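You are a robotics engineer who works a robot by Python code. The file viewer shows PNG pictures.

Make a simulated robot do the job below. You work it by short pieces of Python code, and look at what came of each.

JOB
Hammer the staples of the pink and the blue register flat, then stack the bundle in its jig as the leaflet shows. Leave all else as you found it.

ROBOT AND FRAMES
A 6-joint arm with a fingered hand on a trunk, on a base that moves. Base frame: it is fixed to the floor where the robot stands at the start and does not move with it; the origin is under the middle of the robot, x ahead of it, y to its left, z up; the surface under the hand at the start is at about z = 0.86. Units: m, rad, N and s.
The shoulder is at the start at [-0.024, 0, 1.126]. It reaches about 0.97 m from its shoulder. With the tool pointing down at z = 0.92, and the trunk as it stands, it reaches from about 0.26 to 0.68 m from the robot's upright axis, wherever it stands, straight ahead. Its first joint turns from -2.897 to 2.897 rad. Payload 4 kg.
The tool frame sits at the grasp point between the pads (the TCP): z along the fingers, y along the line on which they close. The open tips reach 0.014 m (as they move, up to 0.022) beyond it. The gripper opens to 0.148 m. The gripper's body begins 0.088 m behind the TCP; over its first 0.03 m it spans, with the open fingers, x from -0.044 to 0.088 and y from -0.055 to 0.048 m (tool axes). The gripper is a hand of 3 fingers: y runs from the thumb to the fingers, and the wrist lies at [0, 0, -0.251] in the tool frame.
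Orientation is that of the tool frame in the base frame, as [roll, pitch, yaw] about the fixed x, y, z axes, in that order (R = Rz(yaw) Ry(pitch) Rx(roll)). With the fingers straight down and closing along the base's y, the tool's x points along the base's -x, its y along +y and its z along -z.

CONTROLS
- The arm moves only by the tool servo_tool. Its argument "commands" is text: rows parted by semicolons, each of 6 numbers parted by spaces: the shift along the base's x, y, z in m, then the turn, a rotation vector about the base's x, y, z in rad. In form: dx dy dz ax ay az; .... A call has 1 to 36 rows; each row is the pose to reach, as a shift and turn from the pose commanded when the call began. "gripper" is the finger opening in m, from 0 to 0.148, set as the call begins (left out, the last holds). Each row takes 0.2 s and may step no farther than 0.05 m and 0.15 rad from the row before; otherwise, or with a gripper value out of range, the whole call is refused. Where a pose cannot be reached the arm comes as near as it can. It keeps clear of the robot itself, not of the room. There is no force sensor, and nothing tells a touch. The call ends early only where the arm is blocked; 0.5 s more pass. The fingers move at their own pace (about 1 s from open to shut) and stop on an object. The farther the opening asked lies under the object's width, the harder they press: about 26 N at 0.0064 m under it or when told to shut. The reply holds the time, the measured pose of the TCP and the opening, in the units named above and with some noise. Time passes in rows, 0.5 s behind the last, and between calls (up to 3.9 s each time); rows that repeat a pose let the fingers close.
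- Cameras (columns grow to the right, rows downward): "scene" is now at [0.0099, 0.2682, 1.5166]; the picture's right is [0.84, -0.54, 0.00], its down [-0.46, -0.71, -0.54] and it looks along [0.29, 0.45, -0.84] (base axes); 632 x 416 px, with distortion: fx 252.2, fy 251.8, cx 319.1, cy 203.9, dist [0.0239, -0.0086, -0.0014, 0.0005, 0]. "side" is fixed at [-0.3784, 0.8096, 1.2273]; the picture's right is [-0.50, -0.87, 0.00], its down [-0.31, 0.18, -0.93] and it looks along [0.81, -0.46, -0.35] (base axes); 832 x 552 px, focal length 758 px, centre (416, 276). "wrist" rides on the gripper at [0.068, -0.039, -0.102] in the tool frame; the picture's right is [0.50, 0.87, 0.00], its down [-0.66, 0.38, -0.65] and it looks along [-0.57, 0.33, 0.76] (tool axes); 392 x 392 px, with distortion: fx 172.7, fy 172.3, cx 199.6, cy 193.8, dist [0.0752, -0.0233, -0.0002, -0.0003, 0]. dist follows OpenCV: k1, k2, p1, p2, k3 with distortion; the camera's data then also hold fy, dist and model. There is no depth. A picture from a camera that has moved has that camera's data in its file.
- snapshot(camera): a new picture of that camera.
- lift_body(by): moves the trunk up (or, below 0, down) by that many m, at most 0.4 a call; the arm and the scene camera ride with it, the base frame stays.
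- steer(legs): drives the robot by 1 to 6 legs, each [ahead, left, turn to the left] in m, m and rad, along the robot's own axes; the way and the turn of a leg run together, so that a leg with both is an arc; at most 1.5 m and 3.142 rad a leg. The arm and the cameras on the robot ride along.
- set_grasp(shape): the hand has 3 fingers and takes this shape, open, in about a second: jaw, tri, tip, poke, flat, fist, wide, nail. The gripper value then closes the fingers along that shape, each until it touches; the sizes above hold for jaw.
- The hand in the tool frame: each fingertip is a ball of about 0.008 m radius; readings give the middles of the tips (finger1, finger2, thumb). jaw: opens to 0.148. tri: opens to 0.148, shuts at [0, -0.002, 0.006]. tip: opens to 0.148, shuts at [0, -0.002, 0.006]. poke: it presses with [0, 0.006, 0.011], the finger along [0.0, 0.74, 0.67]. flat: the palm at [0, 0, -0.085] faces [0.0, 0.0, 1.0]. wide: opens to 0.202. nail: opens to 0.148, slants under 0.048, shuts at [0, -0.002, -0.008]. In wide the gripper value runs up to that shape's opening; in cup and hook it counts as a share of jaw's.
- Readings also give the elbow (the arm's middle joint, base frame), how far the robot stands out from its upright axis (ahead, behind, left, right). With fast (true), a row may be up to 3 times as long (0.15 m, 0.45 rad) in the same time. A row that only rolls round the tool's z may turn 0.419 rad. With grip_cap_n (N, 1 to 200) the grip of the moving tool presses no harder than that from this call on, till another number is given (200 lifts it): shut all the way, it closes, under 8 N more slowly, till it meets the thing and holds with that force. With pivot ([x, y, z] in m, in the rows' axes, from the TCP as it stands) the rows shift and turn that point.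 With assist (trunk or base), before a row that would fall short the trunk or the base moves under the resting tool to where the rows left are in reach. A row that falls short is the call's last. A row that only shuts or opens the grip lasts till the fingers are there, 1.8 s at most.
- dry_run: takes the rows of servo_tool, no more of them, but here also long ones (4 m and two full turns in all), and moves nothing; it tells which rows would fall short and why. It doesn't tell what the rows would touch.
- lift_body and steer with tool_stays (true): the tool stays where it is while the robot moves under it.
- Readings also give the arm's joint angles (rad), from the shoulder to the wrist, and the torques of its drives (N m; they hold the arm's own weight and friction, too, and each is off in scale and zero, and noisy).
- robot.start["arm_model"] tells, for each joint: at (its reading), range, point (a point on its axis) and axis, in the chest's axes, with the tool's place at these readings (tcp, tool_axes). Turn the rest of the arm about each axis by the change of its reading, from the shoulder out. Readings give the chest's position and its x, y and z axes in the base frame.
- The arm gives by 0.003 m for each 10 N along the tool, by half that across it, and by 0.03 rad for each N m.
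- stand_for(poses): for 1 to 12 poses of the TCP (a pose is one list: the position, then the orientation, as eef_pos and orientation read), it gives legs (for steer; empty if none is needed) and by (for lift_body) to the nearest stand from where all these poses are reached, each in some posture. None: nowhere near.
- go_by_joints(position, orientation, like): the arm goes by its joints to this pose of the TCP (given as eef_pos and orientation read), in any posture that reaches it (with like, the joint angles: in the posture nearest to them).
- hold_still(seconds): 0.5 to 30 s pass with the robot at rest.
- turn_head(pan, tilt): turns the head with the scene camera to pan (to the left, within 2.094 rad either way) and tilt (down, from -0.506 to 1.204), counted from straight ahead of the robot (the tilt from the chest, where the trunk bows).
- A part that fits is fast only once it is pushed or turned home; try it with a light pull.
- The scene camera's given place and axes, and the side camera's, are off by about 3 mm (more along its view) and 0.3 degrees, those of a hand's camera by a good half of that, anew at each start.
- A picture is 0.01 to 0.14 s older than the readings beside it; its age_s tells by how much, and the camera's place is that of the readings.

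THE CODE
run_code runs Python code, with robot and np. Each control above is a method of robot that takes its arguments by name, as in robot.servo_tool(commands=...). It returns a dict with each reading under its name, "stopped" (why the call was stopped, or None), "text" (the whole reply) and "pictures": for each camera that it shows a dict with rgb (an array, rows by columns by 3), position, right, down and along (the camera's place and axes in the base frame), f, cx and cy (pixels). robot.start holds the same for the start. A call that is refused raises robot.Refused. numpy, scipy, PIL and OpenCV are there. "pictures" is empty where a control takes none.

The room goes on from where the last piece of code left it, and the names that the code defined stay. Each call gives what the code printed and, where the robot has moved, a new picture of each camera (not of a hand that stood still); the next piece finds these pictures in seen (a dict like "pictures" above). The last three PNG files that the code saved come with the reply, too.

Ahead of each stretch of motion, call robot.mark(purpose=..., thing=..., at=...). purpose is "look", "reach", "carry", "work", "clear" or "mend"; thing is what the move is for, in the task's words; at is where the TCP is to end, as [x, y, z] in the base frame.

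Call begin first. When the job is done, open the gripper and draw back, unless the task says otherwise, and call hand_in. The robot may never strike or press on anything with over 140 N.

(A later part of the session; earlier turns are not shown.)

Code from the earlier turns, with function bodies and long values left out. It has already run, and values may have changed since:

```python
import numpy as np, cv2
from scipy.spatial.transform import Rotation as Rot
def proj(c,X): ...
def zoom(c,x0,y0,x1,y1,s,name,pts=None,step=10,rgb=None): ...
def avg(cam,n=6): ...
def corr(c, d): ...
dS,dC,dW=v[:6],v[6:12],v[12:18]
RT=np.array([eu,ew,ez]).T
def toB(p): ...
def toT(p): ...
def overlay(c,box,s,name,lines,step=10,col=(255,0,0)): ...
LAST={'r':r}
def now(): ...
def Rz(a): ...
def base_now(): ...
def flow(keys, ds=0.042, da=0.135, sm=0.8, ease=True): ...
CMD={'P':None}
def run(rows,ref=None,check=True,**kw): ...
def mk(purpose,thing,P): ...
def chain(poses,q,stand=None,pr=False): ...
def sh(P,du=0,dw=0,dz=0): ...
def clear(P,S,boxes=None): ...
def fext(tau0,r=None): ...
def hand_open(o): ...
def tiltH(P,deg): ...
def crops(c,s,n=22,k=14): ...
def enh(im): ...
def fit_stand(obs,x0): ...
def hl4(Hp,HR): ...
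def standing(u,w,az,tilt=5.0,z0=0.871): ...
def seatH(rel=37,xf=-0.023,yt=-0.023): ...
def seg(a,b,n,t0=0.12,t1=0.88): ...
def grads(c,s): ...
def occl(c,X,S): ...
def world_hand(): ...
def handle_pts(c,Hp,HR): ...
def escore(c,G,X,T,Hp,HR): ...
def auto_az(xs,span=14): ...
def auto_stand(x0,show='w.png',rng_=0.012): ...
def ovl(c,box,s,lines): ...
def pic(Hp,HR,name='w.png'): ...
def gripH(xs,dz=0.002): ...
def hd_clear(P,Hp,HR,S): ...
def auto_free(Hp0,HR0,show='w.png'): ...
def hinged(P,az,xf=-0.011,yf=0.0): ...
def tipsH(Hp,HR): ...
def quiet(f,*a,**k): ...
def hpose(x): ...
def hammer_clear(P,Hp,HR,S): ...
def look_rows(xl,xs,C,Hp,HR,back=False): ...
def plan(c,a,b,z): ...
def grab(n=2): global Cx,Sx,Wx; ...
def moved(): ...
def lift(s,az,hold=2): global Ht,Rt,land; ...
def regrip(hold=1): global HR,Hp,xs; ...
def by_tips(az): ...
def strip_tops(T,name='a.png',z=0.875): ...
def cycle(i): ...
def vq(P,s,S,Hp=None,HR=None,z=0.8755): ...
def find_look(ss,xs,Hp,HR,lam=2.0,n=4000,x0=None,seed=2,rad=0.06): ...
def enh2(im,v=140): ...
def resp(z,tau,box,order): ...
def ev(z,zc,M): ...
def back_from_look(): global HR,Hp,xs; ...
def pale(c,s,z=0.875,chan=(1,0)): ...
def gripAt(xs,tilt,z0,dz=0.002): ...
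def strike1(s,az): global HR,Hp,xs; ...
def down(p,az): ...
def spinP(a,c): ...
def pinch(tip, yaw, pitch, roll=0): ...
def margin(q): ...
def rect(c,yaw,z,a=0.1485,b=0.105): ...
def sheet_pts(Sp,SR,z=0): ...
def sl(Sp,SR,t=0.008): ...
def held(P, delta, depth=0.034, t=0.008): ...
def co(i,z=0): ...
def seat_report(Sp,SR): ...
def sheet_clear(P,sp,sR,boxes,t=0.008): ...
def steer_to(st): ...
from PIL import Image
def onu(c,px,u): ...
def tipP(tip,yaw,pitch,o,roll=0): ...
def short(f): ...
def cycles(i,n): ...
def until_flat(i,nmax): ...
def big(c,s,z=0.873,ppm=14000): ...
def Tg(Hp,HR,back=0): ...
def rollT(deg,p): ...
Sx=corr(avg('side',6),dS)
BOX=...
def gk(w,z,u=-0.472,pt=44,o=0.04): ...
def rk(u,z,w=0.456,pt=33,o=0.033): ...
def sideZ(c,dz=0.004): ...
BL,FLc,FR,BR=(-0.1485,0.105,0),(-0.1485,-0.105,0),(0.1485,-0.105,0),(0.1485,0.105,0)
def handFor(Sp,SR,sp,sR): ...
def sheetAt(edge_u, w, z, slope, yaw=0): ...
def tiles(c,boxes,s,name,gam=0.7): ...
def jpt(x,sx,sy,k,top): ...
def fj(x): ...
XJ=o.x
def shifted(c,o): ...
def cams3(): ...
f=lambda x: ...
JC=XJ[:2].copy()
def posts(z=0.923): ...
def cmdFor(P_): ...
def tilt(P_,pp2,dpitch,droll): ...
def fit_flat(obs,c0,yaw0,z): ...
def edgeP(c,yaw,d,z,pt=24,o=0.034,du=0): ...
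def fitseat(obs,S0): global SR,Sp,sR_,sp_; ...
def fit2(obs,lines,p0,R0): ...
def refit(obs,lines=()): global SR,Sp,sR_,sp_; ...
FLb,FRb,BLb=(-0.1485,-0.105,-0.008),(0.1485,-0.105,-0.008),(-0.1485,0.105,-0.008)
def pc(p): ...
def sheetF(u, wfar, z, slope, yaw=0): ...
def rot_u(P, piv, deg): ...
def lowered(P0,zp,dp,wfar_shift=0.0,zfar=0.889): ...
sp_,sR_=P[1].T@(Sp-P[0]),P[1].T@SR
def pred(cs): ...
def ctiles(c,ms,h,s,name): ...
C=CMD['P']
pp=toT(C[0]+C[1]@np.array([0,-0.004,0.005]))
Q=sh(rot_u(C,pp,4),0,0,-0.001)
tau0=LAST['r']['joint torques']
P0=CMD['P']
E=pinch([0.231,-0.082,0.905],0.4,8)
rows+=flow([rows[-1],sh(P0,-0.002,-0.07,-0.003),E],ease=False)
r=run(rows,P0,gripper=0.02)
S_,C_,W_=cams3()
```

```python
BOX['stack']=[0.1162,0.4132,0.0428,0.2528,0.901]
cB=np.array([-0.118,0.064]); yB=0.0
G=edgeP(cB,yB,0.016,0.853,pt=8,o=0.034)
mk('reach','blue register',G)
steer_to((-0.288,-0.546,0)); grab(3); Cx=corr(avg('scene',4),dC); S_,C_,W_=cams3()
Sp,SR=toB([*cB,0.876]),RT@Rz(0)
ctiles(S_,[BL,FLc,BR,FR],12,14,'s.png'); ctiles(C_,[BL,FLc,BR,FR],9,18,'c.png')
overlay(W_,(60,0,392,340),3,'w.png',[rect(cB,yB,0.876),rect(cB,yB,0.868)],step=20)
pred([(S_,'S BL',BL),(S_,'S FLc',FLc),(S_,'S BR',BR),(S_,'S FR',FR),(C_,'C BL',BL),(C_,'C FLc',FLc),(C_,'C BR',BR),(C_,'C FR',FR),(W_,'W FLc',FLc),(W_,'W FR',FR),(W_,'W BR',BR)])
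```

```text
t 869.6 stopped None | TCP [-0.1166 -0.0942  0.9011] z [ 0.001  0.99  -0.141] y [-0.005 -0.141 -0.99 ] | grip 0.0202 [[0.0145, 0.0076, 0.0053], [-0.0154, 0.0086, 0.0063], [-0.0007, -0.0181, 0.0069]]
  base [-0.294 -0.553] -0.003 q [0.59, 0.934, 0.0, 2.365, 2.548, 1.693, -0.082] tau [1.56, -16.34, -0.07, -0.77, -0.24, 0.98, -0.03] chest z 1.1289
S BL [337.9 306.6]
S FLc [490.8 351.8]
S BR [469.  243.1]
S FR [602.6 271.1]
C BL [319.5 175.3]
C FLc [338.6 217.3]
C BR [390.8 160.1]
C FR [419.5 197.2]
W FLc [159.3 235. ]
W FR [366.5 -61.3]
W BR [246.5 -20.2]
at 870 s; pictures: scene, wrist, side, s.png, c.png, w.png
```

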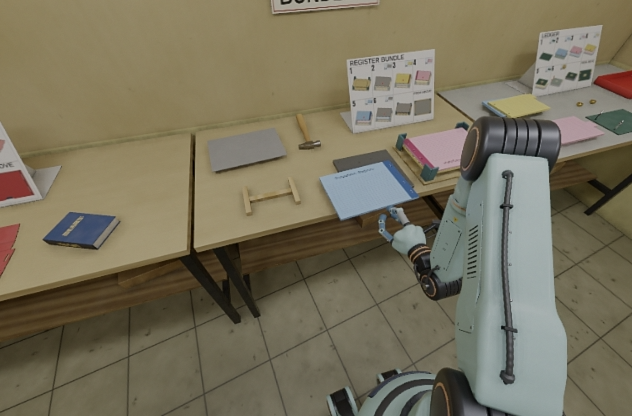

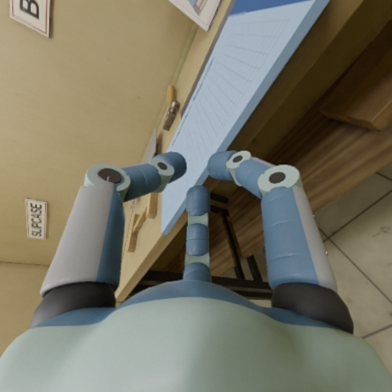

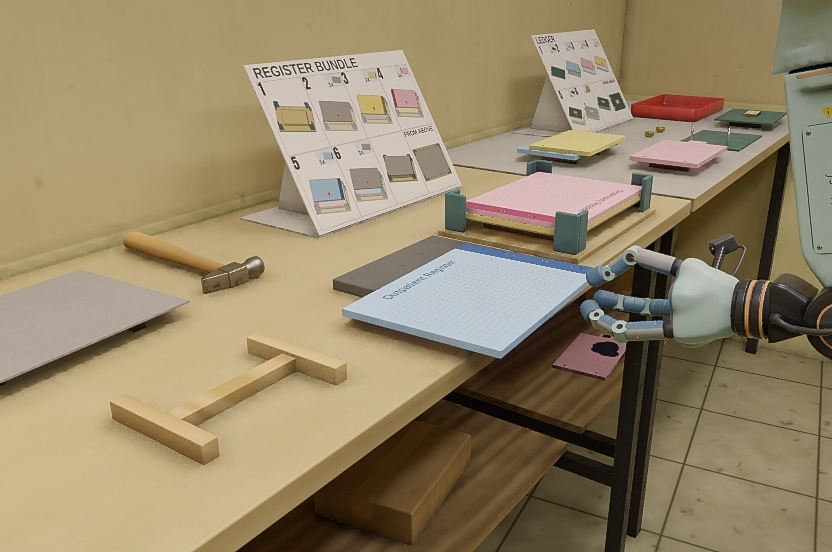

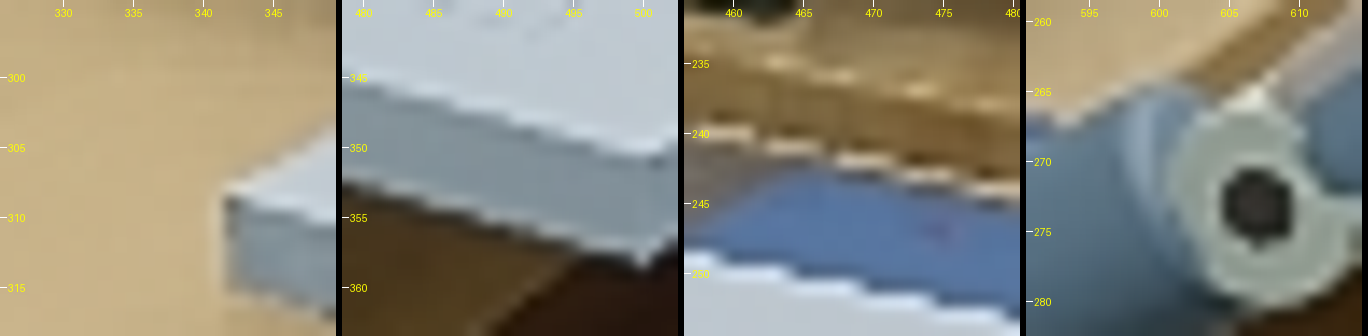

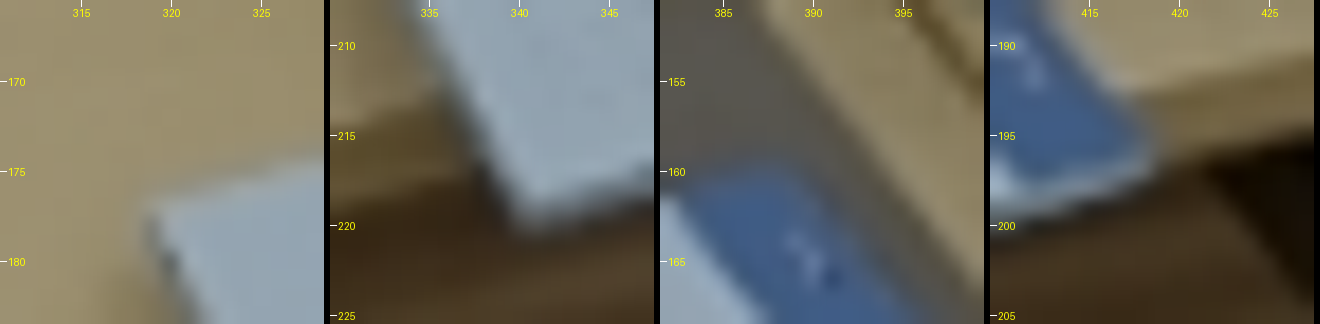

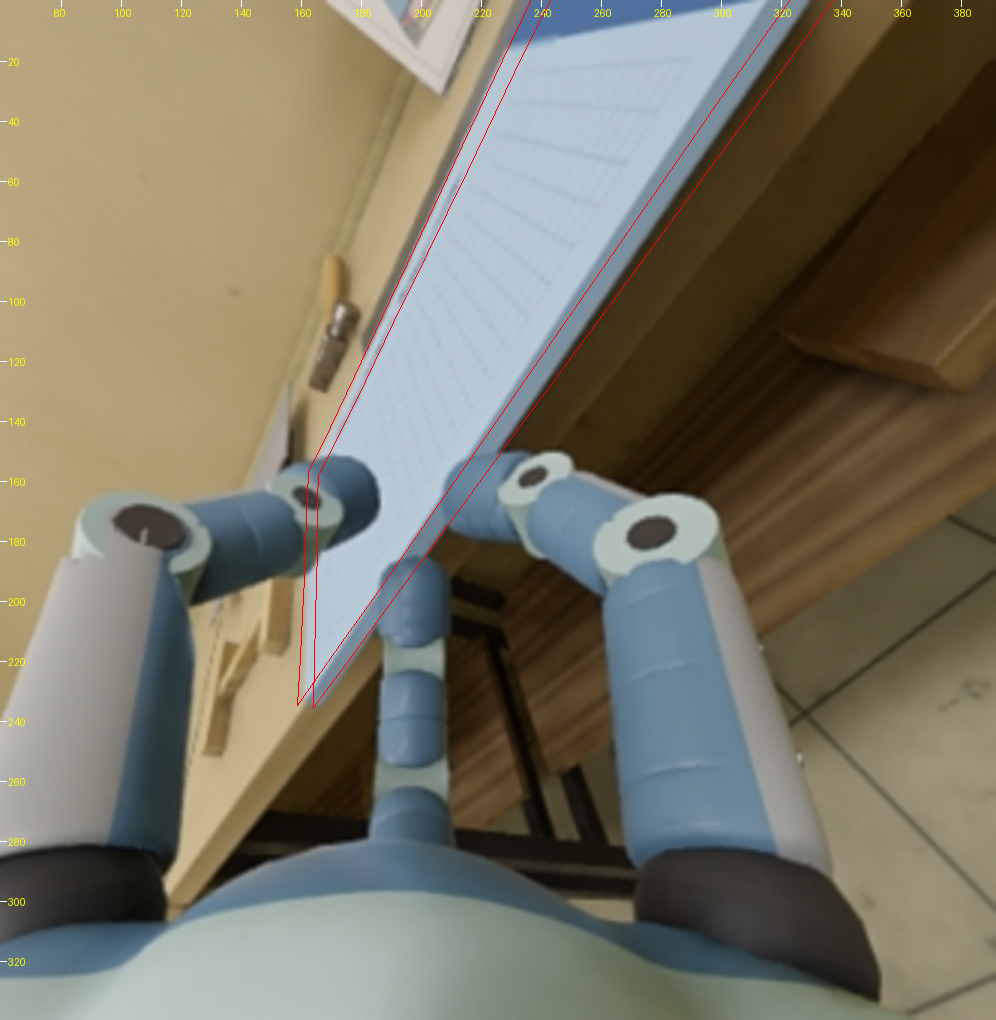

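```python
oS_=[(S_,BL,(341.5,308.2),1),(S_,FLc,(500.3,350.8),1),(S_,BR,(465.5,241.7),.5)]
oC_=[(C_,BL,(318.5,176.8),1),(C_,FLc,(339.7,218.9),1),(C_,BR,(388.5,158.8),.5),(C_,FR,(419,195.3),1)]
fit_flat(oS_,cB,0,0.876); fit_flat(oC_,cB,0,0.876)
c2,y2=fit_flat(oS_+oC_,cB,0,0.876)
overlay(W_,(60,0,392,340),3,'w.png',[rect(c2,y2,0.876),rect(c2,y2,0.868)],step=20)
```

```text
[-0.1148  0.0636] 2.46 [ 0.2  0.  -0.1 -0.1 -0.2  0.5]
[-0.1204  0.0643] 2.59 [-0.3 -0.   0.3 -0.3 -0.1  0.3 -0.1  0.3]
[-0.1166  0.0631] 2.53 [-0.5  0.7 -0.4  0.7 -0.4  0.7  0.8 -0.1  1.5 -0.4  0.4  0.3  1.1  0.3]
at 870 s; pictures: w.png
```

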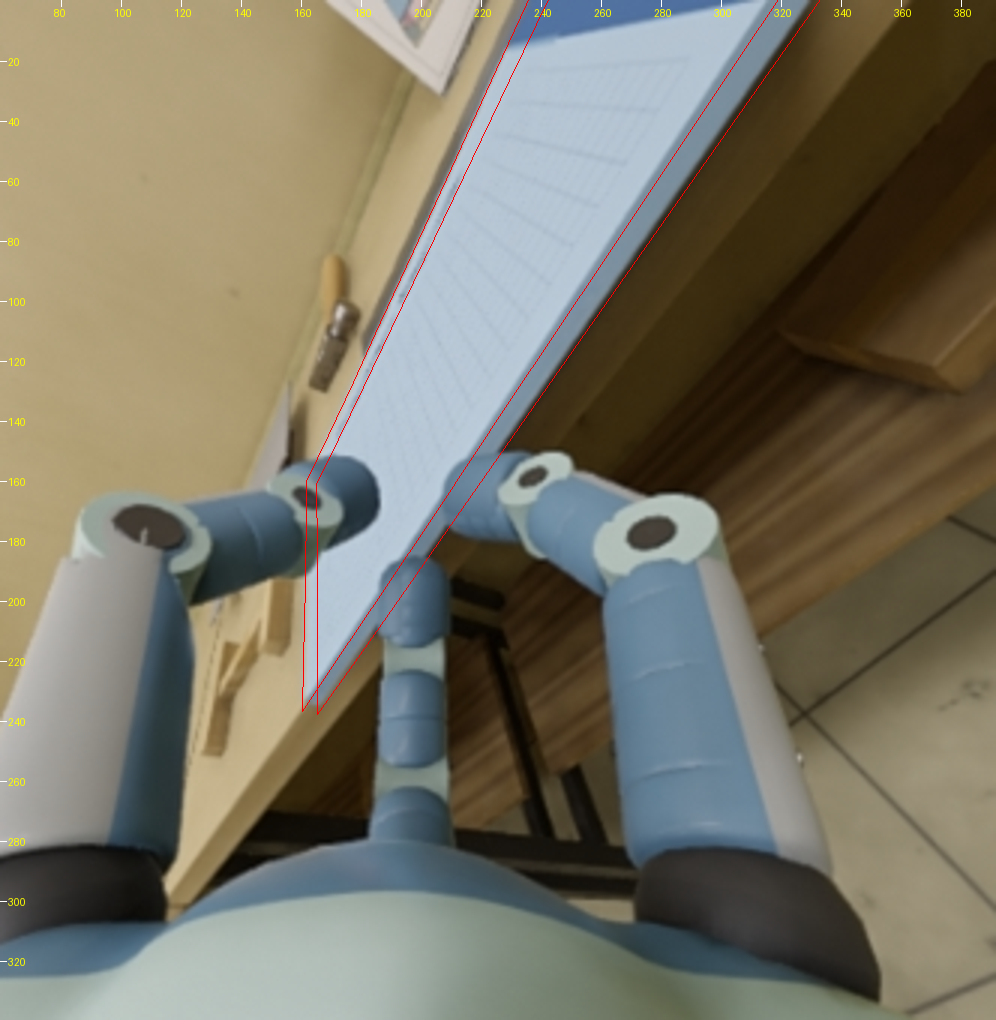

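```python
grab(6); S_,C_,W_=cams3()
def edge_px(c,A,B,half=4,n=25):
    # mean profile across the projected line A-B (table frame), offsets in px along the picture normal
    P=proj(c,toB(np.linspace(A,B,n))); d=P[-1]-P[0]; d/=np.linalg.norm(d); nn=np.array([-d[1],d[0]])
    os_=np.arange(-half,half+.01,0.5); im=c['rgb'].astype('f4'); out=[]
    for o in os_:
        Q=(P+o*nn).astype('f4'); out.append(cv2.remap(im,Q[None,:,0],Q[None,:,1],cv2.INTER_LINEAR)[0].mean(0))
    A2=np.array(A)+[0,0.001,0]; A3=np.array(A)+[0.001,0,0]; A4=np.array(A)+[0,0,0.001]
    print('px per mm (u,w,z):',[round(float((proj(c,toB(X))[0]-P[0])@nn),2) for X in (A3,A2,A4)])
    return os_,np.array(out)
for nm,A,B,h in (('front',(0.19,0.0428,0.901),(0.36,0.0428,0.901),12),('far',(0.18,0.2528,0.901),(0.36,0.2528,0.901),4)):
    o,p=edge_px(S_,A,B,h); print(nm); print([(float(a),b.round().astype(int).tolist()) for a,b in zip(o,p)])
zoom(Sx,575,175,660,245,14,'a.png',step=5)
for z in (0.921,0.925,0.929): print(z,proj(S_,toB([0.1162,0.0445,z]))[0])
```

```text
px per mm (u,w,z): [-0.0, -0.39, -0.52]
front
[(-12.0, [213, 182, 181]), (-11.5, [205, 174, 174]), (-11.0, [203, 171, 171]), (-10.5, [203, 171, 171]), (-10.0, [202, 169, 170]), (-9.5, [200, 167, 168]), (-9.0, [200, 167, 168]), (-8.5, [204, 172, 172]), (-8.0, [212, 181, 181]), (-7.5, [217, 186, 186]), (-7.0, [219, 189, 189]), (-6.5, [220, 189, 189]), (-6.0, [219, 189, 189]), (-5.5, [219, 189, 188]), (-5.0, [219, 189, 188]), (-4.5, [219, 189, 188]), (-4.0, [219, 189, 188]), (-3.5, [219, 189, 188]), (-3.0, [219, 189, 188]), (-2.5, [219, 189, 189]), (-2.0, [220, 189, 189]), (-1.5, [222, 191, 191]), (-1.0, [223, 191, 191]), (-0.5, [218, 184, 184]), (0.0, [202, 167, 167]), (0.5, [187, 150, 149]), (1.0, [182, 144, 143]), (1.5, [183, 145, 143]), (2.0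, [185, 146, 143]), (2.5, [184, 147, 140]), (3.0, [183, 148, 134]), (3.5, [184, 152, 129]), (4.0, [189, 160, 126]), (4.5, [191, 166, 120]), (5.0, [187, 164, 109]), (5.5, [183, 163, 101]), (6.0, [182, 163, 98]), (6.5, [182, 163, 99]), (7.0, [183, 165, 104]), (7.5, [182, 165, 111]), (8.0, [174, 158, 112]), (8.5, [154, 139, 103]), (9.0, [130, 116, 87]), (9.5, [98, 84, 60]), (10.0, [68, 53, 32]), (10.5, [57, 41, 20]), (11.0, [60, 43, 21]), (11.5, [64, 47, 23]), (12.0, [68, 50, 25])]
px per mm (u,w,z): [0.0, -0.27, -0.53]
far
[(-4.0, [184, 164, 125]), (-3.5, [185, 164, 125]), (-3.0, [186, 165, 127]), (-2.5, [187, 166, 128]), (-2.0, [189, 167, 131]), (-1.5, [190, 167, 135]), (-1.0, [192, 168, 142]), (-0.5, [202, 176, 157]), (0.0, [215, 187, 174]), (0.5, [220, 190, 183]), (1.0, [219, 188, 185]), (1.5, [218, 187, 186]), (2.0, [218, 187, 186]), (2.5, [218, 187, 187]), (3.0, [218, 187, 187]), (3.5, [217, 186, 186]), (4.0, [216, 184, 184])]
0.921 [572.83085878 214.20568204]
0.925 [573.02352364 211.57243375]
0.929 [573.21667757 208.93250106]
at 870 s; pictures: a.png
```

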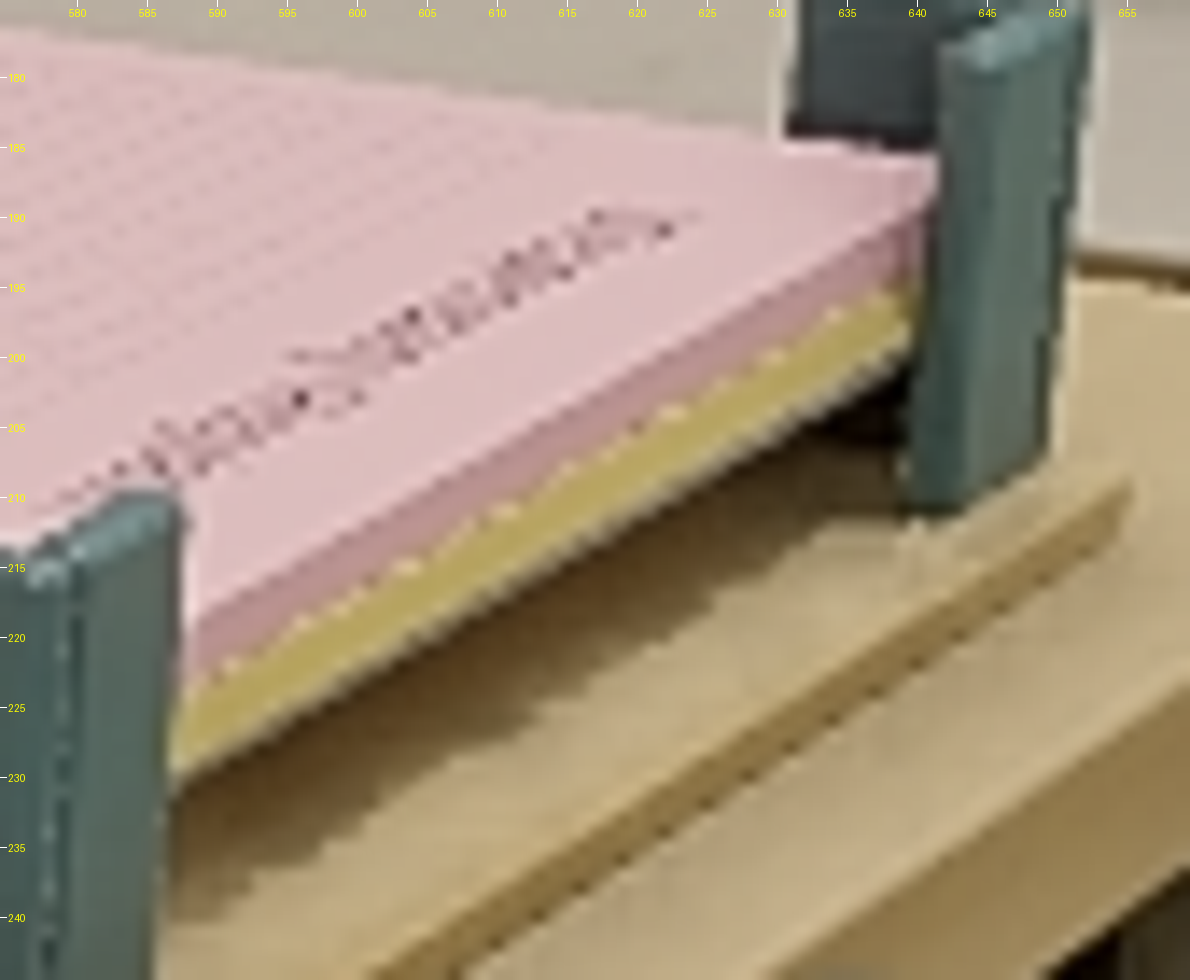

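```python
cB=np.array([-0.1168,0.0642]); yB=2.5
C=CMD['P']
G=edgeP(cB,yB,0.0135,0.853,pt=8,o=0.034)
keys=[C,edgeP(cB,yB,-0.040,0.866,pt=8,o=0.034),edgeP(cB,yB,-0.026,0.853,pt=8,o=0.034),G]
rows=flow(keys,ds=0.02,sm=0.4)
print([(toT(p[0]+p[1]@np.array([0,0.0125,0.006]))).round(4).tolist() for p in rows])
mk('reach','blue register',G)
run(rows,C,gripper=0.034); grab(3); S_,C_,W_=cams3()
overlay(W_,(60,0,392,340),3,'b.png',[rect(cB,yB,0.876)[:2],rect(cB,yB,0.868)[:2]],step=20)
zoom(Sx,480,250,680,370,6,'a.png',pts=[now()[0]+now()[1]@np.array(t) for t in LAST['r']['fingertips']])
```

```text
[[-0.1144, -0.0866, 0.8799], [-0.1112, -0.0791, 0.8659], [-0.1111, -0.0668, 0.8555], [-0.1118, -0.0508, 0.853], [-0.1125, -0.0345, 0.853], [-0.1128, -0.0272, 0.853]]
t 871.1 stopped None | TCP [-0.1139 -0.0318  0.8673] z [-0.044  0.989 -0.139] y [ 0.007 -0.139 -0.99 ] | grip 0.0346 [[0.0222, 0.0136, 0.0057], [-0.0219, 0.0135, 0.0066], [0.0004, -0.0244, 0.006]]
  base [-0.294 -0.553] -0.003 q [0.522, 1.016, 0.0, 2.136, 2.574, 1.574, -0.012] tau [1.11, -18.48, 0.02, -1.59, 0.03, 0.94, 0.01] chest z 1.1287
at 871 s; pictures: scene, wrist, side, b.png, a.png
```

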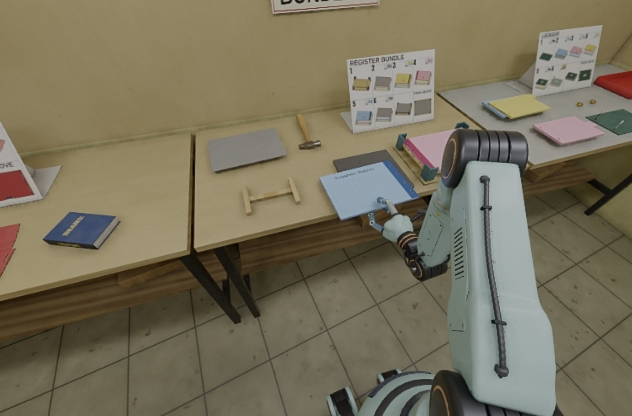

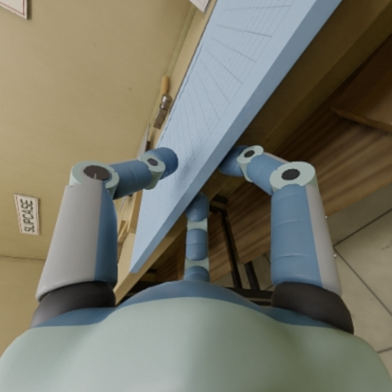

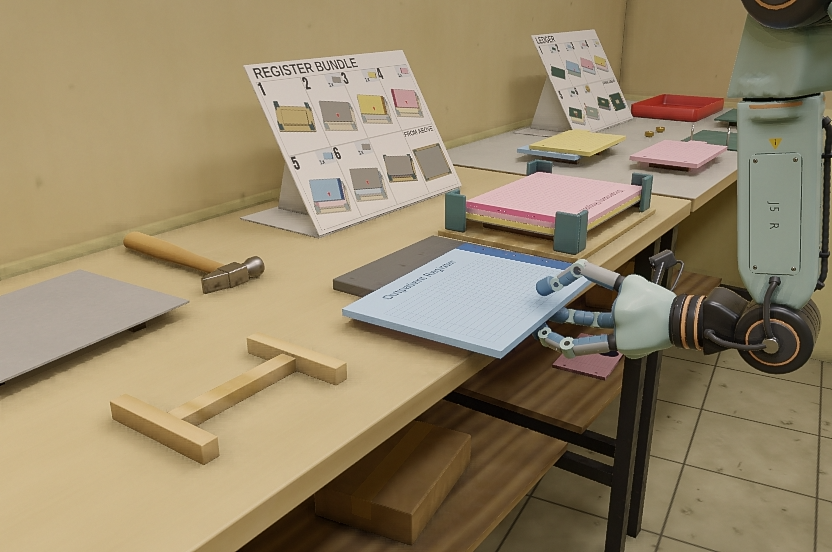

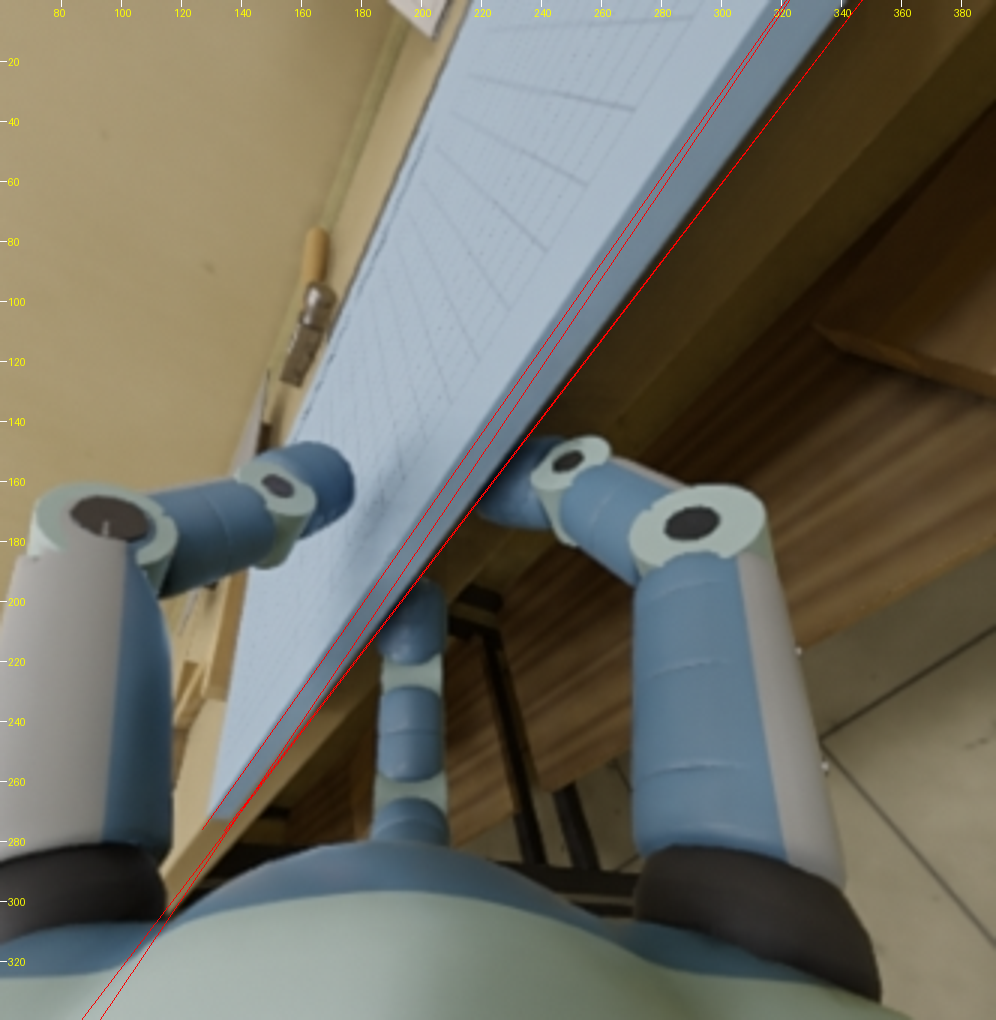

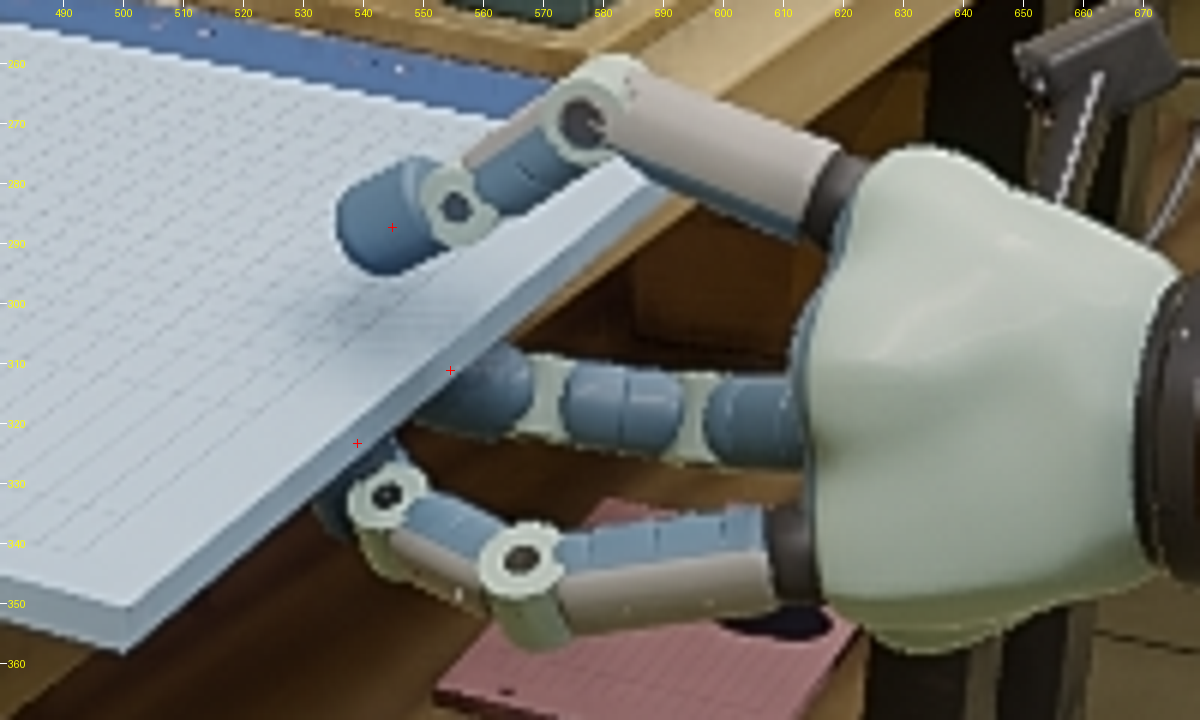

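```python
G=CMD['P']
BOX.pop('blue',None)
run([G],G,gripper=0.0,grip_cap_n=200)
t=np.array(LAST['r']['fingertips']); assert t[0,1]-t[2,1]>0.016
pp=toT(G[0]+G[1]@np.array([0,-0.004,0.005])); print(pp)
b0=toT(base_now()[0])
keys=[G,pinch(pp+[0,0,0.018],yB,7),pinch(pp+[0.0,0.004,0.05],yB-0.5,2),pinch(pp+[0.008,0.025,0.09],1,-1),pinch([b0[0]+0.215,b0[1]+0.608,1.0],0,-2)]
rows=flow(keys,ds=0.026,da=0.08)
Q,e=chain(rows,np.array(LAST['r']['joint angles'])); print(e,Q[:,4].max().round(2),Q[-1].round(2),len(rows))
print([sheet_clear(p,sp_,sR_,BOX)[0][:2] for p in rows])
mk('carry','blue register',pinch([JC[0],0.06,0.923],0,14))
run(rows,G); grab(3); Cx=corr(avg('scene',3),dC); S_,C_,W_=cams3()
Sp,SR=held(now(),13,0.018)
overlay(C_,(300,110,460,200),8,'c.png',sl(Sp,SR),step=10)
overlay(S_,(300,140,640,260),4,'s.png',sl(Sp,SR),step=10)
```

```text
t 873.3 stopped None | TCP [-0.1138 -0.0315  0.8673] z [-0.044  0.989 -0.139] y [ 0.007 -0.139 -0.99 ] | grip 0.0098 [[0.0051, 0.0038, 0.0047], [-0.0052, 0.0048, 0.0047], [-0.001, -0.0137, 0.0042]]
  base [-0.294 -0.553] -0.003 q [0.522, 1.016, 0.0, 2.136, 2.574, 1.574, -0.012] tau [1.68, -19.01, -0.21, -2.06, -0.07, 1.58, -0.03] chest z 1.1287
[-0.1128658  -0.02590807  0.8694786 ]
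1.0380575149460114e-07 2.65 [0.49 0.81 0.   2.01 2.65 1.46 0.15] 8
[(-0.0428, 'plate'), (-0.011, 'plate'), (0.0195, 'plate'), (0.0449, 'plate'), (0.0647, 'plate'), (0.0609, 'pFLa'), (0.0598, 'pFLa'), (0.0618, 'pFLa')]
t 875.4 stopped None | TCP [-0.0793  0.0505  0.9956] z [0.001 1.    0.026] y [ 0.002  0.026 -1.   ] | grip 0.0085 [[0.0051, 0.0038, 0.0047], [-0.0037, 0.0033, 0.0049], [0.0008, -0.0174, 0.0057]]
  base [-0.294 -0.553] -0.003 q [0.492, 0.806, 0.0, 2.012, 2.655, 1.447, 0.148] tau [1.55, -22.24, -0.26, -5.63, 0.34, 2.59, -0.07] chest z 1.1287
at 875 s; pictures: scene, wrist, side, c.png, s.png
```

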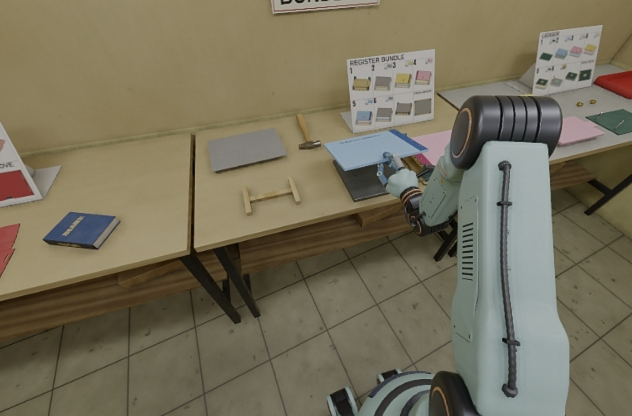

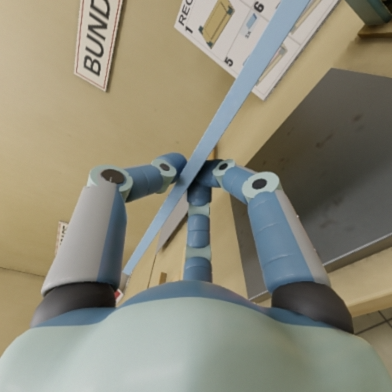

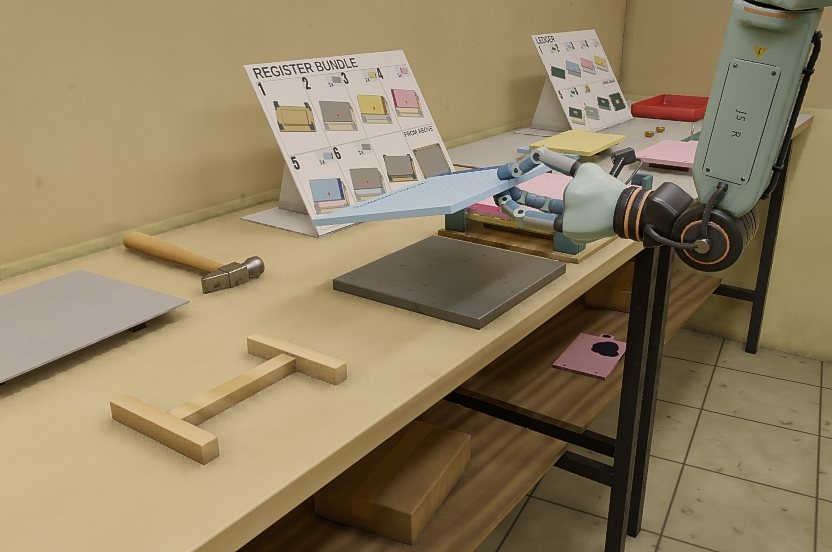

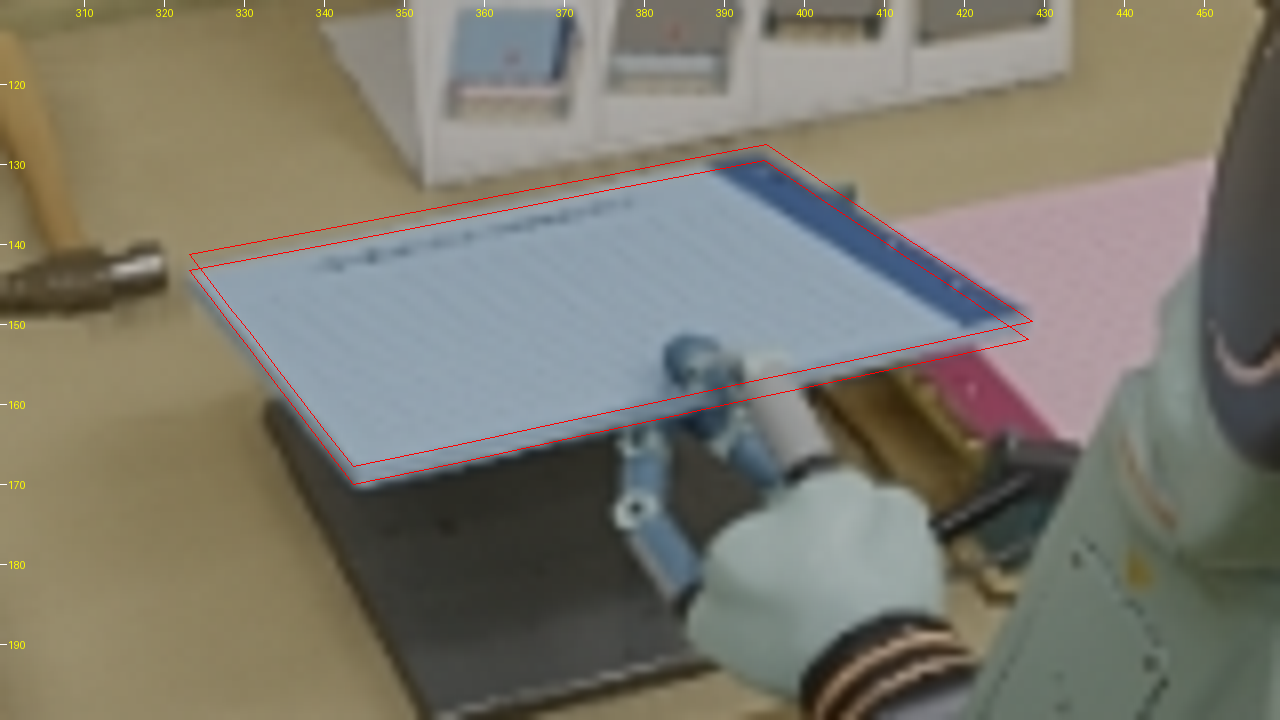

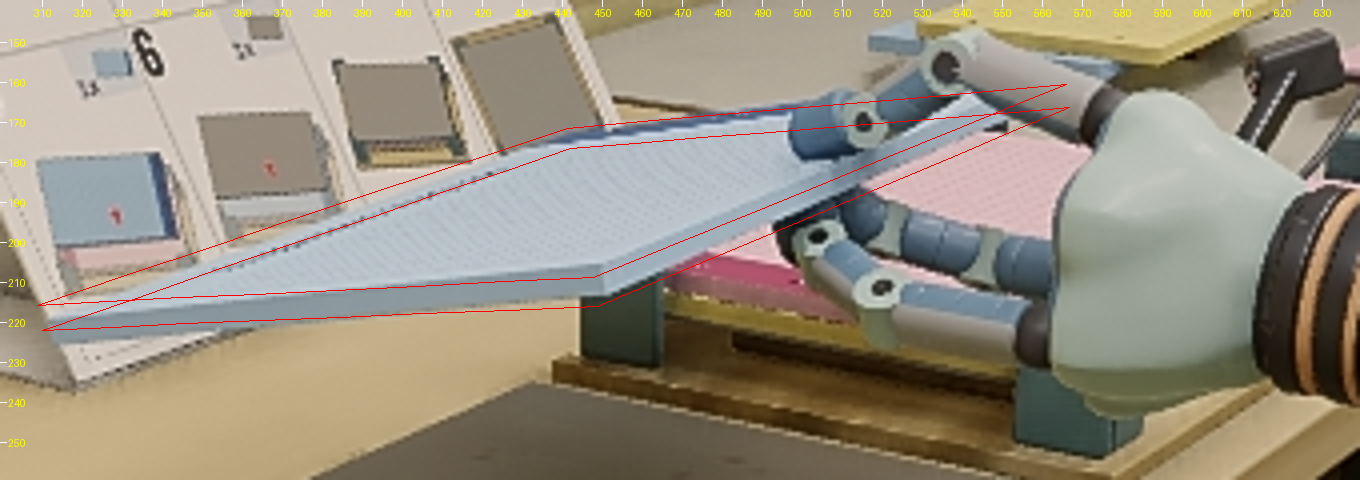

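```python
P=now(); Sp,SR=held(P,14.5,0.018); sp_,sR_=P[1].T@(Sp-P[0]),P[1].T@SR
print(sheet_clear(P,sp_,sR_,BOX),np.round(sl(Sp,SR)[1],3).tolist())
d=JC-toT(Sp)[:2]; b0=toT(base_now()[0]); stJ=(b0[0]+d[0],b0[1]+d[1]+0.003,0); print(stJ)
steer_to(stJ); grab(4); Cx=corr(avg('scene',4),dC); S_,C_,W_=cams3()
P=now(); Sp,SR=P[0]+P[1]@sp_,P[1]@sR_; print(toT(Sp).round(4),np.degrees(Rot.from_matrix(RT.T@SR).as_euler('xyz')).round(2))
ctiles(S_,[BL,FLc,BR],12,18,'s.png'); ctiles(C_,[BL,FLb,BR,FR],9,18,'c.png')
pp_=[proj(C_,toB(jpt(XJ,*a)))[0] for a in ((-1,1,'oo',1),(-1,1,'oe',0),(-1,-1,'oo',0),(-1,-1,'eo',0),(-1,-1,'oe',1))]; print(np.round(pp_,1))
x,y=np.round(pp_[0]).astype(int); x2,y2=np.round(pp_[2]).astype(int)
tiles(Cx,[(x-6,y-6,x+16,y+20),(x2-8,y2-24,x2+14,y2+4)],22,'p.png',1)
```

```text
[(0.0483, 'pFLa', 116), (0.0552, 'pFLb', 116)] [[-0.228, 0.038, 1.001], [0.069, 0.037, 1.001], [0.069, 0.242, 0.954], [-0.228, 0.242, 0.953], [-0.228, 0.038, 1.001]]
(np.float64(0.050157369404181584), np.float64(-0.5434617867967841), 0)
t 878.9 stopped None | TCP [0.2685 0.0634 0.9957] z [0.002 0.999 0.035] y [-0.002  0.035 -0.999] | grip 0.0086 [[0.0051, 0.0038, 0.0047], [-0.0037, 0.0033, 0.0049], [0.0008, -0.0174, 0.0057]]
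  base [ 0.058 -0.537] 0.001 q [0.492, 0.81, 0.0, 2.012, 2.656, 1.456, 0.15] tau [1.47, -21.41, -0.32, -6.03, 0.34, 2.59, -0.04] chest z 1.1293
[0.2687 0.1545 0.986 ] [-12.51   0.11  -0.11]
[[319.8 150.6]
 [322.5 168.3]
 [339.5 204. ]
 [349.1 201.8]
 [336.9 184.8]]
at 879 s; pictures: scene, wrist, side, s.png, c.png, p.png
```

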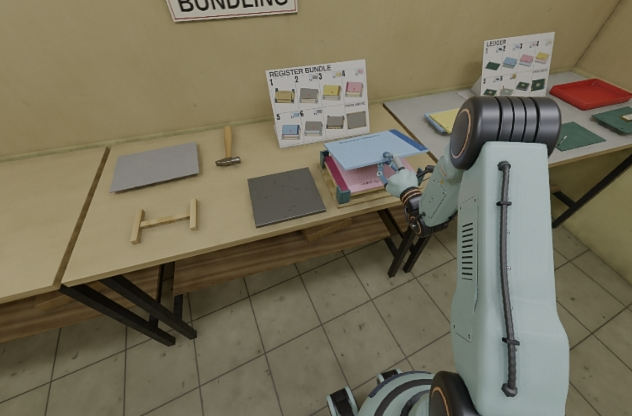

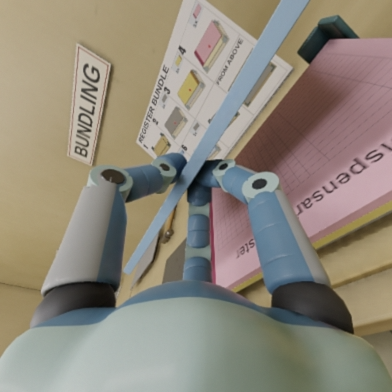

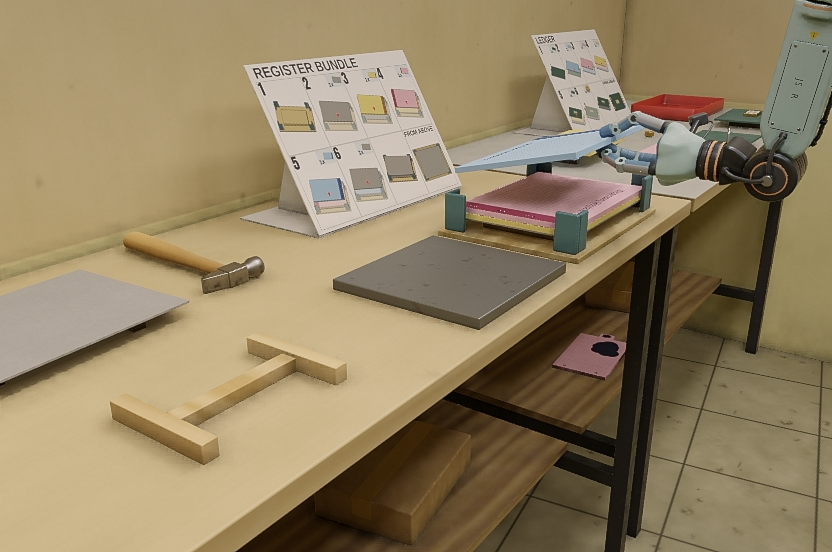

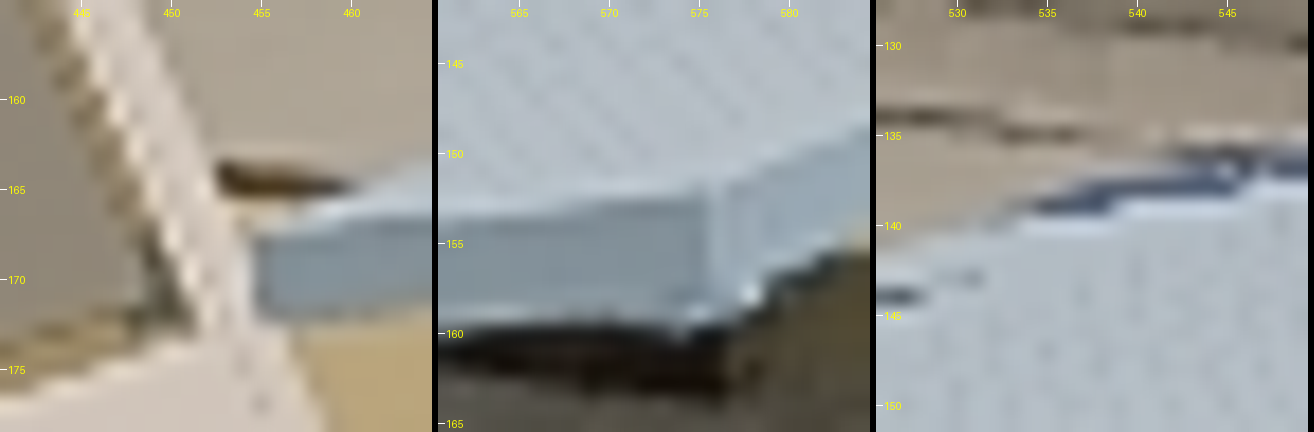

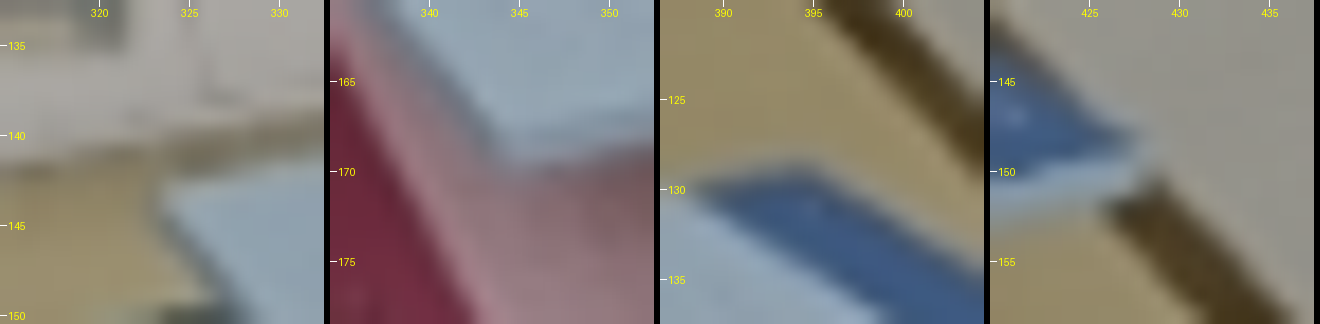

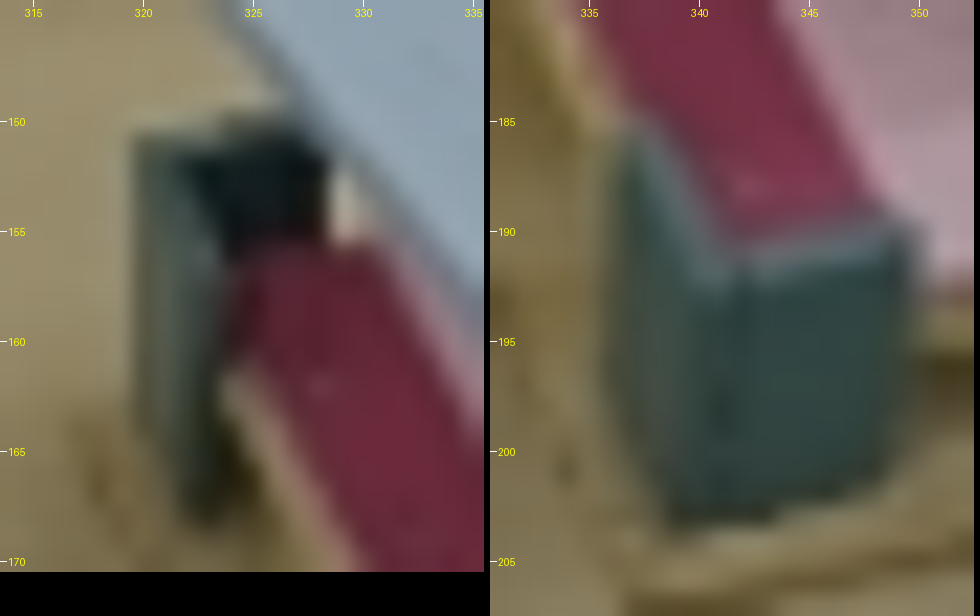

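```python
refit([(S_,BL,(454.6,167.7),1),(S_,BLb,(455.3,172.6),1),(S_,FLc,(575.5,152.3),1),(S_,BR,(538.5,137.3),.5),(C_,BL,pc((323.2,143.1)),1),(C_,FLb,pc((344.3,170.4)),1),(C_,BR,pc((395,128.3)),1),(C_,FR,pc((428.3,148.3)),1)])
e=np.degrees(Rot.from_matrix(RT.T@SR).as_euler('xyz'))
assert abs(e[1])<3 and abs(e[2])<3 and np.abs(toT(Sp)[:2]-[0.2687,0.1545]).max()<0.01
C=CMD['P']; HV=handFor(*sheetF(JC[0],0.2530,0.939,12),sp_,sR_)
print(toT(HV[0]),(RT.T@HV[1][:,2]).round(3))
run(flow([C,HV],ds=0.016),C); grab(4); Cx=corr(avg('scene',4),dC); S_,C_,W_=cams3()
Sp,SR=HV[0]+HV[1]@sp_,HV[1]@sR_
pred([(S_,'S BL',BL),(S_,'S BLb',BLb),(S_,'S FLc',FLc),(S_,'S FLb',FLb),(S_,'S BR',BR),(C_,'C BL',BL),(C_,'C FLb',FLb),(C_,'C BR',BR),(C_,'C FR',FR)])
ctiles(S_,[BL,FLc,BR],12,18,'s.png'); ctiles(C_,[BL,FLb,BR,FR],9,18,'c.png')
overlay(S_,(430,130,670,270),5,'w.png',posts()+sl(Sp,SR),step=10)
```

```text
[-0.2  0.1  0.   0.1  0.2  0.  -0.3  0.1 -0.2 -0.1 -0.4 -0.2  0.1 -0.2
  0.8  0.2] [0.2673 0.1521 0.9893] [-13.23  -0.72   0.55]
tips [array([ 0.0056, -0.0823, -0.0165]), array([-0.0032, -0.0822, -0.0159]), array([ 0.0016, -0.0869,  0.0042])]
[0.26521524 0.06152021 0.96536487] [0.012 0.998 0.056]
t 879.8 stopped None | TCP [0.2648 0.0606 0.9665] z [0.006 0.999 0.053] y [-0.015  0.053 -0.998] | grip 0.0086 [[0.0051, 0.0038, 0.0047], [-0.0042, 0.0053, 0.0051], [0.0008, -0.0174, 0.0057]]
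  base [ 0.057 -0.537] 0.001 q [0.478, 0.895, 0.0, 1.983, 2.681, 1.522, 0.134] tau [1.76, -22.78, -0.41, -5.6, 0.21, 2.59, -0.07] chest z 1.1273
S BL [453.4 182.9]
S BLb [454.2 187.8]
S FLc [573.9 172.6]
S FLb [574.6 178.1]
S BR [537.9 152.6]
C BL [323.2 148.3]
C FLb [343.1 177.3]
C BR [394.1 134.7]
C FR [426.4 157.2]
at 880 s; pictures: scene, wrist, side, s.png, c.png, w.png
```

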